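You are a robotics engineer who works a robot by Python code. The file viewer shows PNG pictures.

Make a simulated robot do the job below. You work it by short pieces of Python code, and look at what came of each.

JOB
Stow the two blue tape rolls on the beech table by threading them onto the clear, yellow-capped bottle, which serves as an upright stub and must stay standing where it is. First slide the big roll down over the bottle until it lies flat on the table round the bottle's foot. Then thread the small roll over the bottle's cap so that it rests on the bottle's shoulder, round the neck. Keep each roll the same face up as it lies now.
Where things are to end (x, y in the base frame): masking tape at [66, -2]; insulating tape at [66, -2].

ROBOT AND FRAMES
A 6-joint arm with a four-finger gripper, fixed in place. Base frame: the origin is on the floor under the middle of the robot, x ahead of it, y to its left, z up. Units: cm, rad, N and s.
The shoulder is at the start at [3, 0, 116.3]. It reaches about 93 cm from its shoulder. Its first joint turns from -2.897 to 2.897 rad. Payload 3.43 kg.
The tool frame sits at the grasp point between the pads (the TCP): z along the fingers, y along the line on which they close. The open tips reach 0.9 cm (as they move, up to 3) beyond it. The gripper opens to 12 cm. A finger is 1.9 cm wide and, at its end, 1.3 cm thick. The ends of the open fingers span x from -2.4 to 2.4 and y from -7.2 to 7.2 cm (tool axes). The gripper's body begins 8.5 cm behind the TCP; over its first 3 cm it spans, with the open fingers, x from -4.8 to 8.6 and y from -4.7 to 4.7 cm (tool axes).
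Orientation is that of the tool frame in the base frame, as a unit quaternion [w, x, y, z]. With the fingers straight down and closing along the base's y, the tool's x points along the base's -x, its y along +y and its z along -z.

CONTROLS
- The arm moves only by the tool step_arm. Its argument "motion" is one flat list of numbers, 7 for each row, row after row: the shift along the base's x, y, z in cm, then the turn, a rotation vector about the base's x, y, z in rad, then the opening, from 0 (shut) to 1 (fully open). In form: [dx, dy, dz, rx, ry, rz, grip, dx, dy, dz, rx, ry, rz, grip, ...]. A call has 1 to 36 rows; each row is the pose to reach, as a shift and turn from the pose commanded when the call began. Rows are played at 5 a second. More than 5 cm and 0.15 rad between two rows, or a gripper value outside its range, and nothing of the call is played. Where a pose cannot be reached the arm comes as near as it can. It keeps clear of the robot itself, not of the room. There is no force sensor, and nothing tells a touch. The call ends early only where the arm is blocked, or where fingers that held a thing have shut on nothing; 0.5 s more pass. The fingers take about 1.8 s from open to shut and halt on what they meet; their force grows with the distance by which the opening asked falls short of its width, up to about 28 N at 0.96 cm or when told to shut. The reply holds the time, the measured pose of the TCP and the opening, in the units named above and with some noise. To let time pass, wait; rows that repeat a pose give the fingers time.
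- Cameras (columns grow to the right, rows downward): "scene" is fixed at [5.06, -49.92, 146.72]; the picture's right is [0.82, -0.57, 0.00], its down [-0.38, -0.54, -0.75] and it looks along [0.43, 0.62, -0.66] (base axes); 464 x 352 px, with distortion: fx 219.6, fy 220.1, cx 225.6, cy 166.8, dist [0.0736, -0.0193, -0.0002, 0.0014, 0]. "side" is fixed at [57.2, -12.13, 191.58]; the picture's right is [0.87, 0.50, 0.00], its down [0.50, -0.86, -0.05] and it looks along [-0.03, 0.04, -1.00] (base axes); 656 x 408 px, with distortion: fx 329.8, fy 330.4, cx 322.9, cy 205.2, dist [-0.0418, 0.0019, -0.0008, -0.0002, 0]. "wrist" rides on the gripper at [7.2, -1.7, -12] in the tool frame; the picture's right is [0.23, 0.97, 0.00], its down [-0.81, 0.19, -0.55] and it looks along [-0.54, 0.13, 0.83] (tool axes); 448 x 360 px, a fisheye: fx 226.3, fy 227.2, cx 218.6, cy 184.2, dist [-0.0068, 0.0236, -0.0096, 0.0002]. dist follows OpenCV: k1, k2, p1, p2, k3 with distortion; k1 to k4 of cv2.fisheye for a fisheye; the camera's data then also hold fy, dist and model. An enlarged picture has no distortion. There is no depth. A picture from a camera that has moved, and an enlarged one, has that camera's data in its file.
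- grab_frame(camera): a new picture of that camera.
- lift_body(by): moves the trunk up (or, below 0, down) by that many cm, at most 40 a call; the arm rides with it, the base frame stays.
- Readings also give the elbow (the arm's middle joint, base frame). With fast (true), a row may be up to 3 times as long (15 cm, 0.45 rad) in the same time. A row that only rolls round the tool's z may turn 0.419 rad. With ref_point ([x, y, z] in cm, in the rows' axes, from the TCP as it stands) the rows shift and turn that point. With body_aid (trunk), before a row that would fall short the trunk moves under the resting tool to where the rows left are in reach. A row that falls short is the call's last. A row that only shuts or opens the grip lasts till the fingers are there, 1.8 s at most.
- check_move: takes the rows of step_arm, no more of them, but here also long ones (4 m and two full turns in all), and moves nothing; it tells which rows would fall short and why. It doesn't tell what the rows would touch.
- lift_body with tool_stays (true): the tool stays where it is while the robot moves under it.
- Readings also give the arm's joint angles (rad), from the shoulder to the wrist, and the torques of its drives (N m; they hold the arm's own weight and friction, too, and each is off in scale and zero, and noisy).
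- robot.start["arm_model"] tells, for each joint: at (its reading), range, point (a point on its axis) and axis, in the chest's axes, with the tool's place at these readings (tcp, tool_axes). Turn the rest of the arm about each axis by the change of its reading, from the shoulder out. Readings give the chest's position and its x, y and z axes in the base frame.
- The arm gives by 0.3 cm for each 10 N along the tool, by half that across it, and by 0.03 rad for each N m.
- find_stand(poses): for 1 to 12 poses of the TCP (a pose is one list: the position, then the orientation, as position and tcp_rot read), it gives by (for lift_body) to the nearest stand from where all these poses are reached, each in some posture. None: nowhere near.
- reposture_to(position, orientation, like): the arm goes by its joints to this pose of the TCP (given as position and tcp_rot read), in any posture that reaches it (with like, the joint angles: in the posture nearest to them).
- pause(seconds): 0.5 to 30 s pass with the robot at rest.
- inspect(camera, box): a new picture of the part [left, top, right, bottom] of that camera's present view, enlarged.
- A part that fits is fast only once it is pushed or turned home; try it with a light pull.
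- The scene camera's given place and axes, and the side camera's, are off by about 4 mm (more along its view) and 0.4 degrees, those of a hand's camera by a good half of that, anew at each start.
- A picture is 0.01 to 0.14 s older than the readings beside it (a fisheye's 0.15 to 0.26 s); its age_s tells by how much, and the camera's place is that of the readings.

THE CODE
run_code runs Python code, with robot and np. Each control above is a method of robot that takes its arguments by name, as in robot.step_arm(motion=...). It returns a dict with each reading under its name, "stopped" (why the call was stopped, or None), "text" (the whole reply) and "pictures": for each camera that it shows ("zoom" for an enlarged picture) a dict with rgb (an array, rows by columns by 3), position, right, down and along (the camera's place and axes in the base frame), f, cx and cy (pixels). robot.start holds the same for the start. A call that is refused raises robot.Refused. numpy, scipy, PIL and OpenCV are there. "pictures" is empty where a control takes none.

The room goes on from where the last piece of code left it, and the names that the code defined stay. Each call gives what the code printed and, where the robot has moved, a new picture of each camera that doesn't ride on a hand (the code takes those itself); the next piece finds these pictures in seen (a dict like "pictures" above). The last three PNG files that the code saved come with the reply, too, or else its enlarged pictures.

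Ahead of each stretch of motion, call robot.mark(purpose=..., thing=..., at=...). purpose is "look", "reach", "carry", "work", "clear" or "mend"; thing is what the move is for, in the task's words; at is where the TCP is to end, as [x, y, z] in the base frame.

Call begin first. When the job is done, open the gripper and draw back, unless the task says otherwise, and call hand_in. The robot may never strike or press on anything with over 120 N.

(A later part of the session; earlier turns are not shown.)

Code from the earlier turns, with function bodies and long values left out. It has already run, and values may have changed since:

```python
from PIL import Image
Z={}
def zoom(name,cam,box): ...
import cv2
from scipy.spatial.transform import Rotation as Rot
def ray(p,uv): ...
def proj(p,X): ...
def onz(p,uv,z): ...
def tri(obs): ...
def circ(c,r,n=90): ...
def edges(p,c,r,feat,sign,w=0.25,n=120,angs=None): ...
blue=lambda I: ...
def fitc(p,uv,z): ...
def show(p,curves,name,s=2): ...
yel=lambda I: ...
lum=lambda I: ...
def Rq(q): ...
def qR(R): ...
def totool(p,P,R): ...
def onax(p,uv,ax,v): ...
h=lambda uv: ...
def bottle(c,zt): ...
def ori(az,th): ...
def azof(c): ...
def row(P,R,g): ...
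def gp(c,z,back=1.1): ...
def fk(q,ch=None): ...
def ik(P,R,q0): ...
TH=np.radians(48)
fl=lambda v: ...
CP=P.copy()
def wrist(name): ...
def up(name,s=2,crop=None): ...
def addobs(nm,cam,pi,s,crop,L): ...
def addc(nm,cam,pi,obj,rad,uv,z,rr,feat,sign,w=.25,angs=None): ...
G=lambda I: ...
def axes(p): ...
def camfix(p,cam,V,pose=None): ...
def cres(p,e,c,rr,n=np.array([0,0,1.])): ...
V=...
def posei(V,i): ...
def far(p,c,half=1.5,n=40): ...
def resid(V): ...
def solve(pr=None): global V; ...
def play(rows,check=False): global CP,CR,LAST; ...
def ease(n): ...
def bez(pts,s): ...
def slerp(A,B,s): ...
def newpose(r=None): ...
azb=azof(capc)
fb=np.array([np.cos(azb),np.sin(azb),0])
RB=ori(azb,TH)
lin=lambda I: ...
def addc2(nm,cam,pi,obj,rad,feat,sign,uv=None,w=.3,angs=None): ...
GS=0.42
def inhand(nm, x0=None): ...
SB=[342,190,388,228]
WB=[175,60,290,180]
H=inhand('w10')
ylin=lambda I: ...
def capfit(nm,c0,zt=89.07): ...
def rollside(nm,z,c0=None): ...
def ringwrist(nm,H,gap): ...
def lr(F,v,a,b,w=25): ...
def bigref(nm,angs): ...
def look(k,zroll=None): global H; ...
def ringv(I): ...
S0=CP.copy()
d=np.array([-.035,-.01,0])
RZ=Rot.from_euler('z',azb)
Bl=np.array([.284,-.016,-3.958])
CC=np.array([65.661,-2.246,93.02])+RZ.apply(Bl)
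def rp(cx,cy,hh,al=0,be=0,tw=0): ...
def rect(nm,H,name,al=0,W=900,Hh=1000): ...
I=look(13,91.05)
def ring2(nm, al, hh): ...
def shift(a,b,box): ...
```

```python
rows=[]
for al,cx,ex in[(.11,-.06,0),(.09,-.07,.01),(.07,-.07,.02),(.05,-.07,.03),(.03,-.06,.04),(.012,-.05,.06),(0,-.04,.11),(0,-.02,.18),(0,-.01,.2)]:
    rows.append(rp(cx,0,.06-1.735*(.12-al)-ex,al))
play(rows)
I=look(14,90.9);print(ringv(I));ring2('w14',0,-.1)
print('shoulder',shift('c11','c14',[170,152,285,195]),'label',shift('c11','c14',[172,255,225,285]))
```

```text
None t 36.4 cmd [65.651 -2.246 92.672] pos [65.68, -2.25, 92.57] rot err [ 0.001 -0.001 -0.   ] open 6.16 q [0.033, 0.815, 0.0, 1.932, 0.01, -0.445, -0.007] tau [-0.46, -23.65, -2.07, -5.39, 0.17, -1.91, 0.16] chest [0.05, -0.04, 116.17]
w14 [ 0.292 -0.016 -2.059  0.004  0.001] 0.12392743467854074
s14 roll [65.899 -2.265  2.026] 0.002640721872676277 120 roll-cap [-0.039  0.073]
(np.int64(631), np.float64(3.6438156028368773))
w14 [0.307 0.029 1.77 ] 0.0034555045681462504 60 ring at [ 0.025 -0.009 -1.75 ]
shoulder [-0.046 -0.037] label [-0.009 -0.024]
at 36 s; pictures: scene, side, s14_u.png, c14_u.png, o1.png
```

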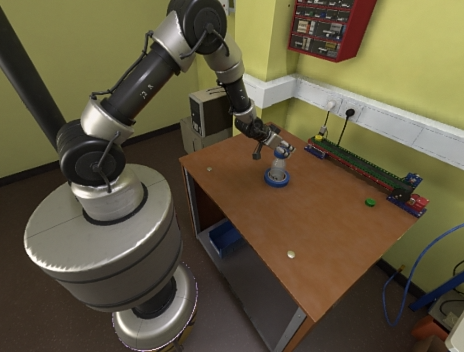

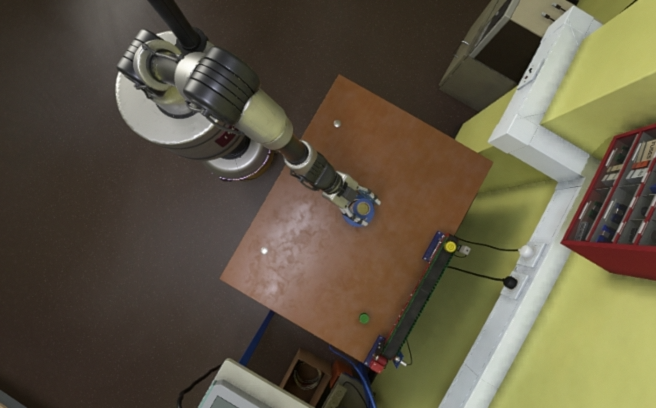

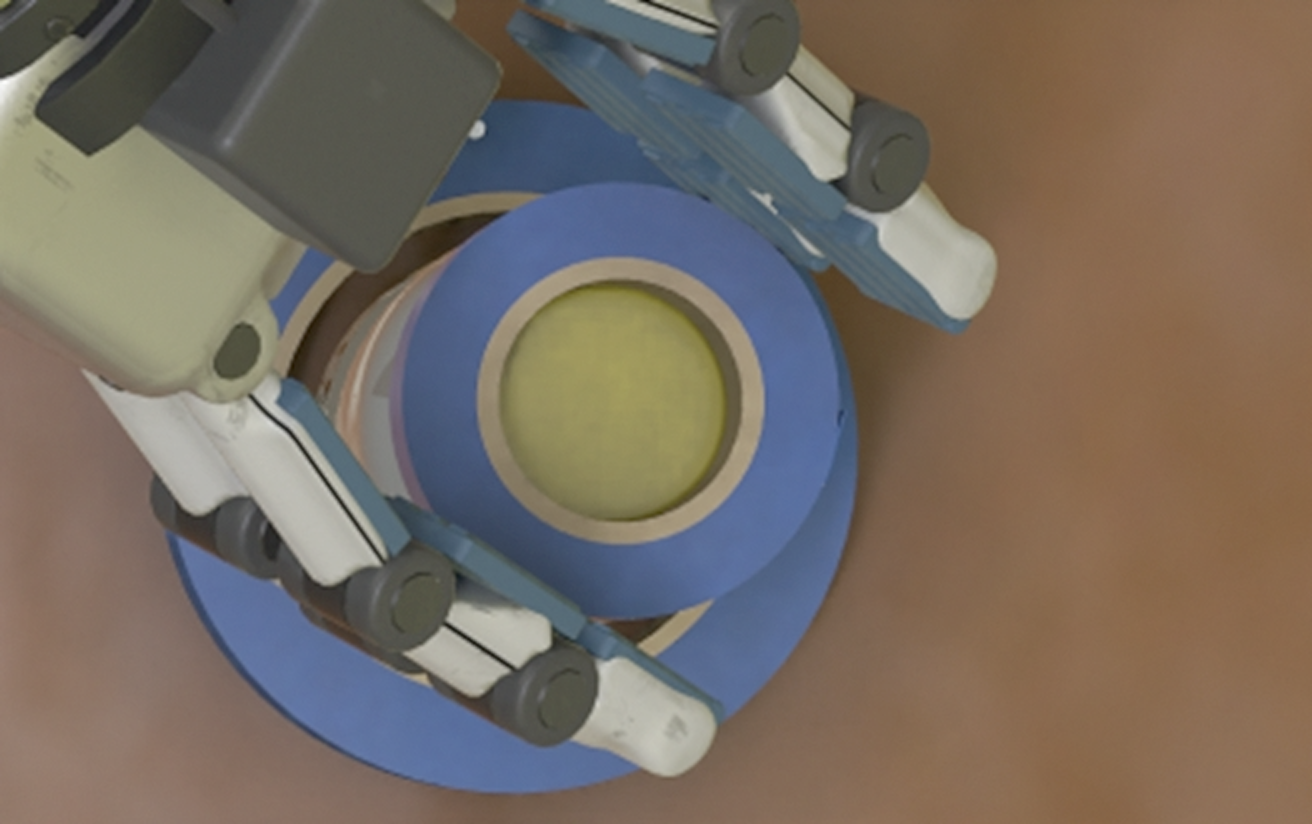

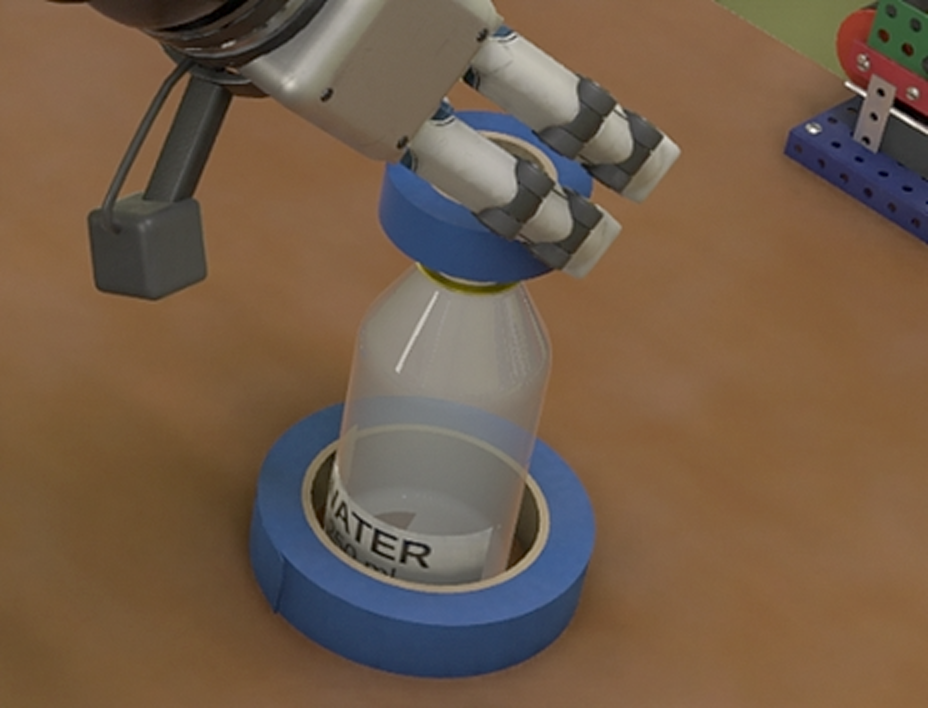

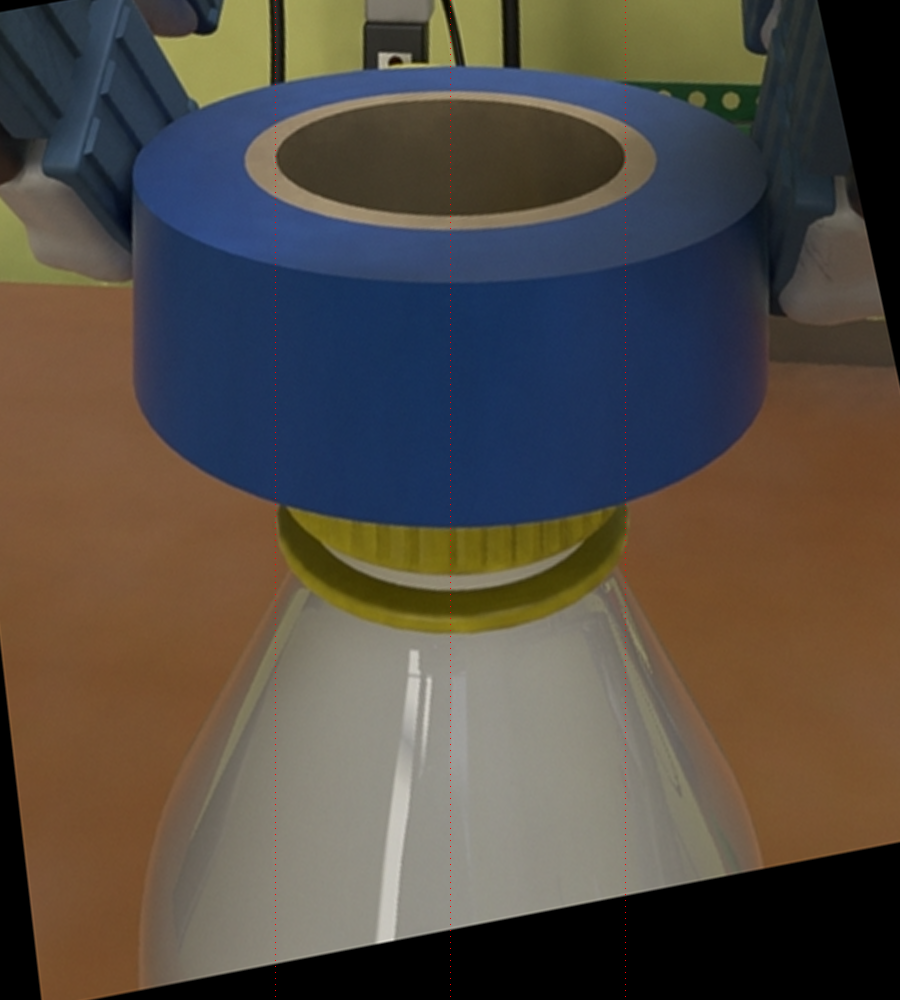

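```python
robot.mark(purpose='carry',thing='small roll (insulating tape)',at=fl(rp(0,-.05,-2.9)[0]))
play([rp(-.01+.01*s,-.05*min(1,2*s),-.35-1.8*s) for s in ease(8)])
I=look(15)
print('shoulder',shift('c11','c15',[170,172,285,195]),'label',shift('c11','c15',[172,255,225,285]))
```

```text
None t 38.3 cmd [65.659 -2.296 90.87 ] pos [65.68, -2.25, 90.95] rot err [ 0.001 -0.001 -0.   ] open 6.16 q [0.035, 0.857, 0.0, 1.92, 0.007, -0.475, -0.003] tau [-1.08, -24.07, -1.79, -4.99, 0.2, -1.98, 0.14] chest [0.04, -0.03, 116.17]
w15 [ 0.271 -0.018 -2.051  0.004  0.002] 0.24927528783405858
s15 roll [65.981 -2.319  2.035] 0.0037847520033698068 120 roll-cap [0.043 0.02 ]
shoulder [-0.001  0.011] label [ 0.009 -0.005]
at 38 s; pictures: scene, side, s15_u.png, c15_u.png, o1.png
```

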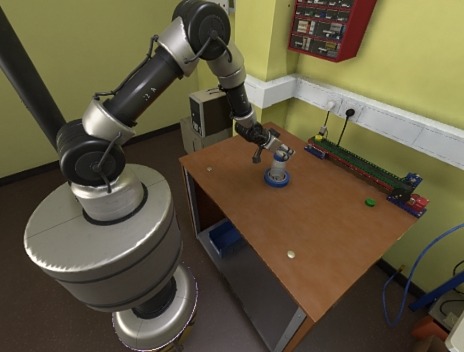

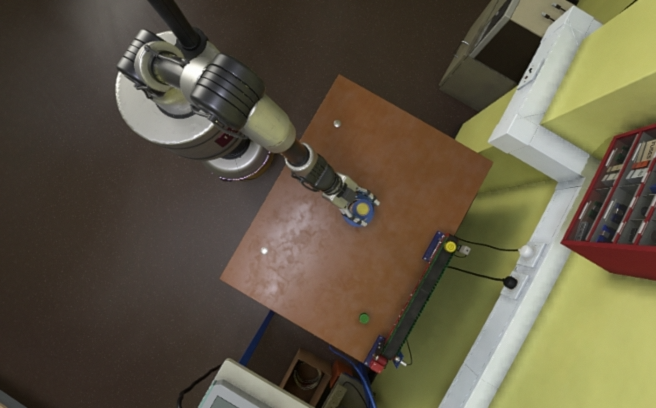

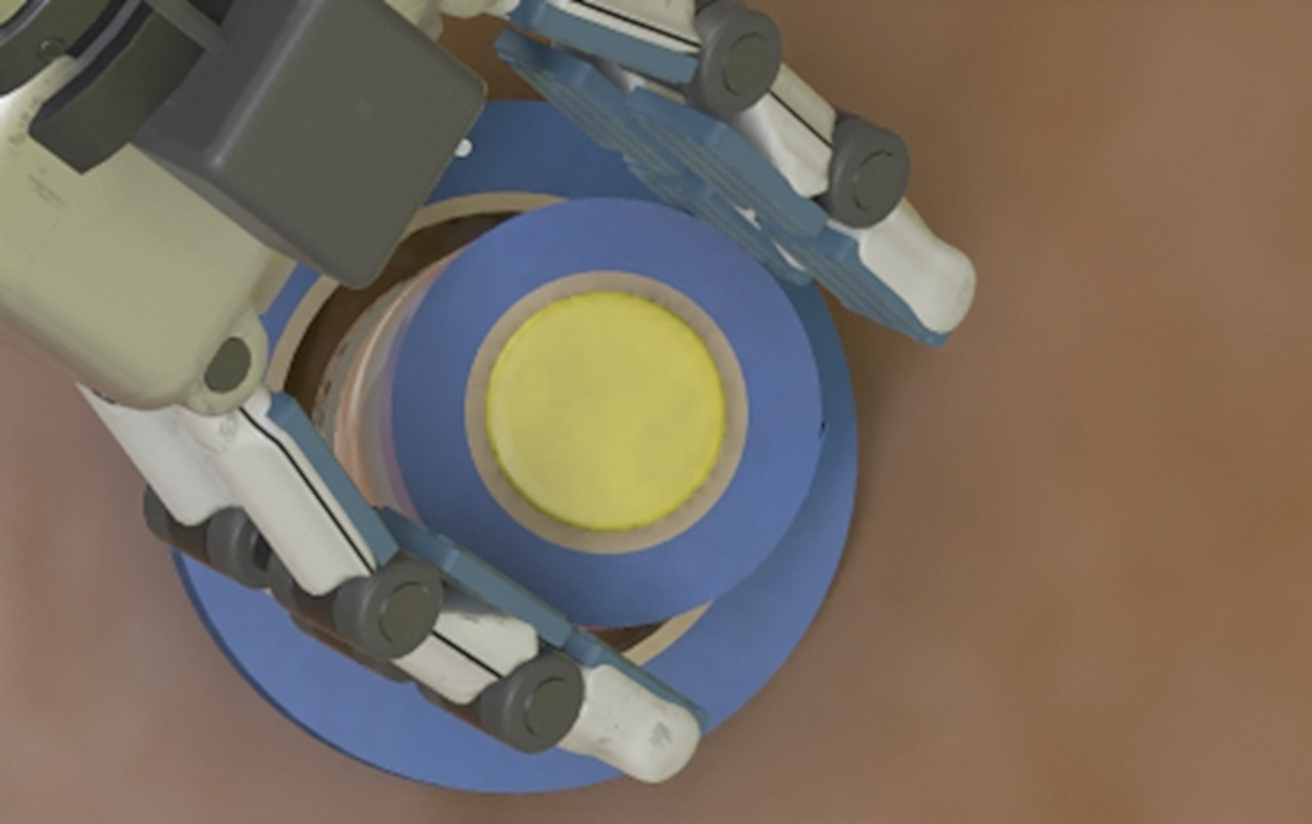

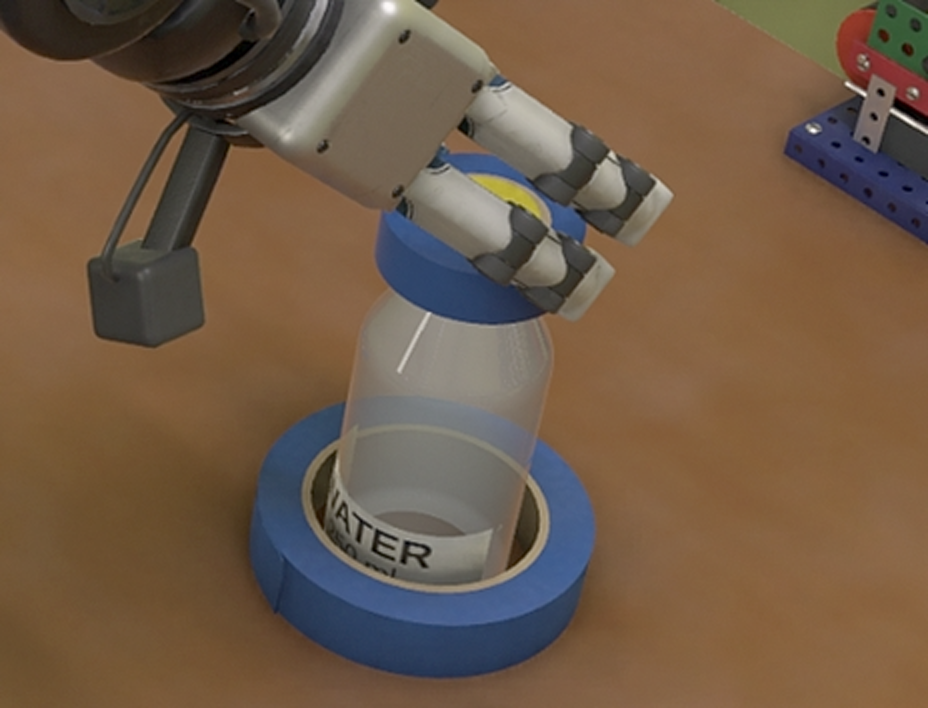

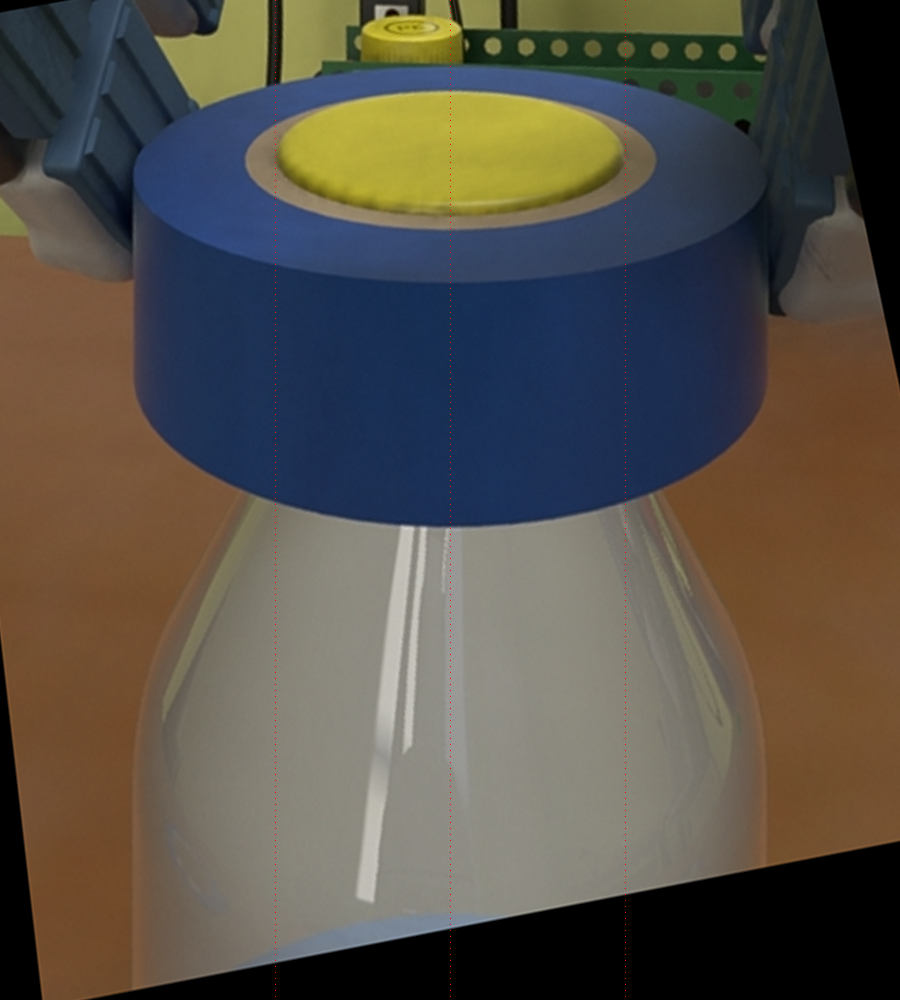

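```python
play([rp(-.015*s,-.05,-2.15-.9*s) for s in(.15,.45,.75,.96,1)])
for nm,cam,b in(('s16','side',SB),('w16','wrist',WB),('c16','scene',[255,138,305,190])):
    Z[nm]=robot.inspect(camera=cam,box=b)['pictures']['zoom']
H=np.array([.29,-.016,-2.058]);up('c16');I,D=rect('w16',H,'o1')
print('shoulder',shift('c11','c16',[170,178,285,200]),'label',shift('c11','c16',[172,255,225,285]))
```

```text
None t 39.7 cmd [65.644 -2.295 89.97 ] pos [65.68, -2.38, 90.45] rot err [-0.002 -0.01  -0.004] open 6.16 q [0.037, 0.873, 0.0, 1.918, 0.005, -0.494, -0.003] tau [-1.48, -19.33, -2.11, -1.9, 0.36, -0.28, 0.16] chest [-0.01, 0.01, 116.33]
shoulder [0.029 0.045] label [0.014 0.011]
at 40 s; pictures: scene, side, c16_u.png, o1.png
```

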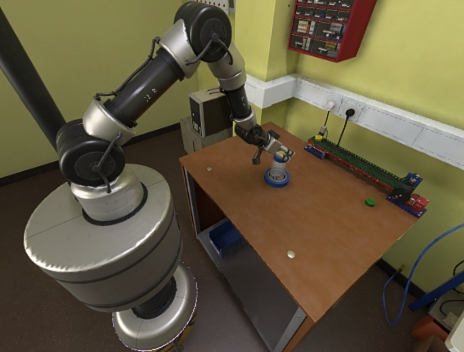

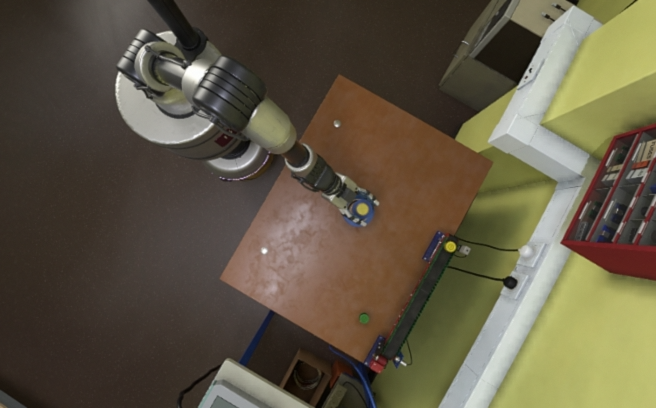

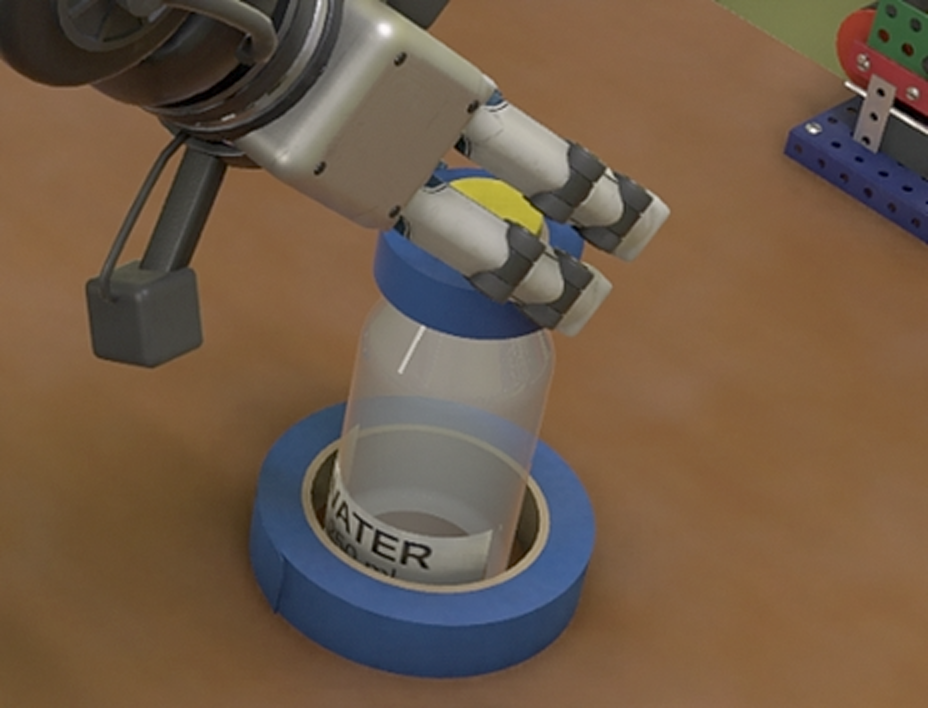

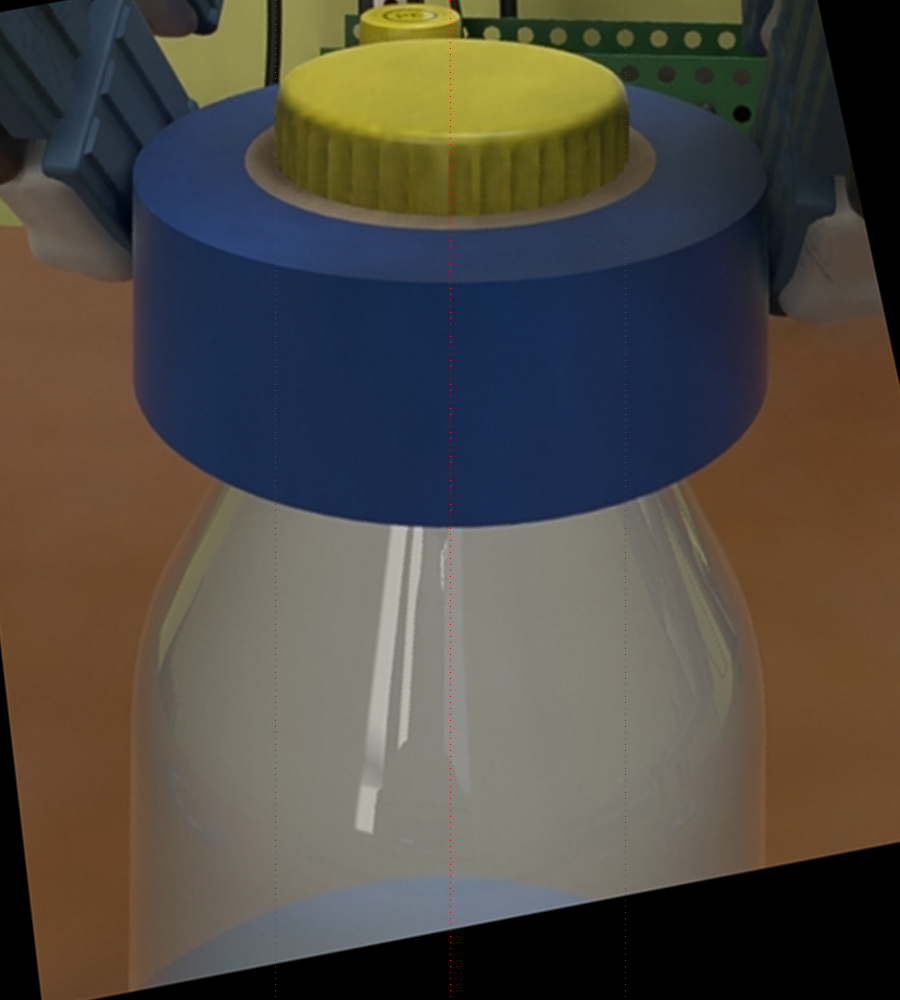

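```python
P,R,_=rp(-.015,-.05,-2.76);T6=P-13*fb+[0,0,11]
robot.mark(purpose='clear',thing='small roll (insulating tape)',at=fl(T6))
play([(P,R,GS),(P,R,.72)]+[(P+(T6-P)*s,R,.72+.28*min(1,(i+1)/6)) for i,s in enumerate(ease(10))])
zoom('sf','side',[330,180,390,240]);zoom('cf','scene',[250,146,303,192]);zoom('wf','wrist',[165,20,285,150])
print(shift('s6_b','sf',[325,150,395,250]))
```

```text
None t 42.9 cmd [ 52.653  -1.819 101.26 ] pos [52.67, -1.85, 101.28] rot err [ 0.    -0.001 -0.003] open 11.98 q [0.037, 0.4, 0.0, 2.41, 0.002, -0.506, 0.0] tau [-0.62, -17.26, -2.4, -5.0, 0.14, -1.77, 0.17] chest [-0.03, 0.1, 116.4]
sf (412, 656, 3) {'position': array([ 57.2 , -12.13, 191.58]), 'right': array([0.866, 0.5  , 0.   ]), 'down': array([ 0.499, -0.865, -0.05 ]), 'along': array([-0.025,  0.043, -0.999]), 'f': 2260.5, 'cx': 72.9, 'cy': 172.5, 'age_s': 0.121}
cf (354, 464, 3) {'position': array([  5.06, -49.92, 146.72]), 'right': array([ 0.821, -0.571,  0.   ]), 'down': array([-0.376, -0.54 , -0.753]), 'along': array([ 0.43 ,  0.618, -0.658]), 'f': 1700.0, 'cx': -158.8, 'cy': 160.1, 'age_s': 0.081}
wf (448, 448, 3) {'position': array([ 38.92,  -3.13, 103.89]), 'right': array([-0.117,  0.979, -0.17 ]), 'down': array([0.138, 0.185, 0.973]), 'along': array([ 0.984,  0.09 , -0.157]), 'f': 588.4, 'cx': 201.6, 'cy': 537.0, 'age_s': 0.21}
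[0.036 0.003]
at 43 s; pictures: scene, side, sf.png, cf.png, wf.png
```

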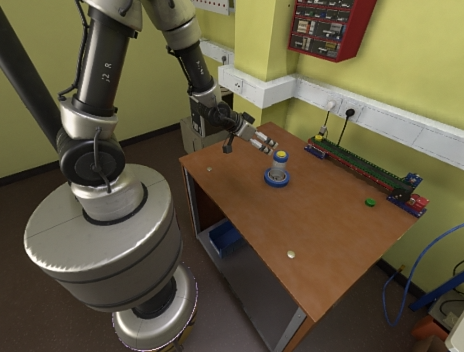

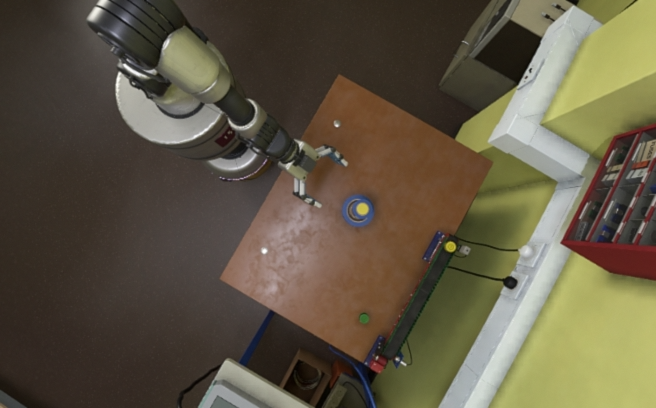

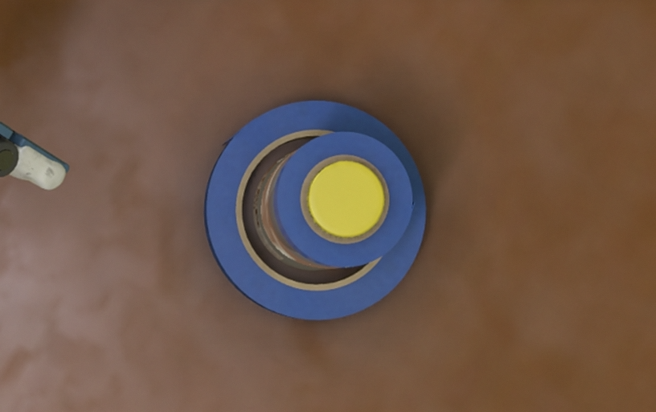

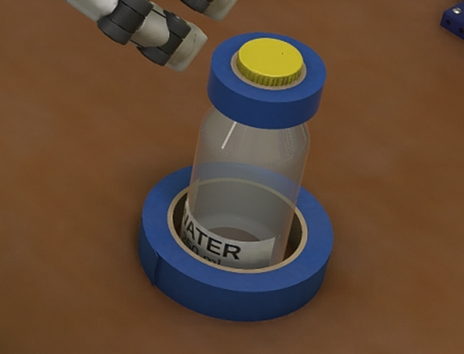

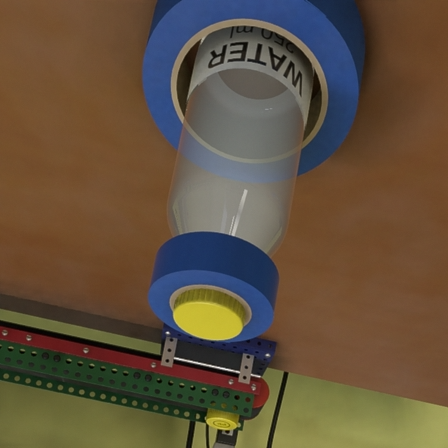

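Request:
hand_in()

```text
Handed in.
```

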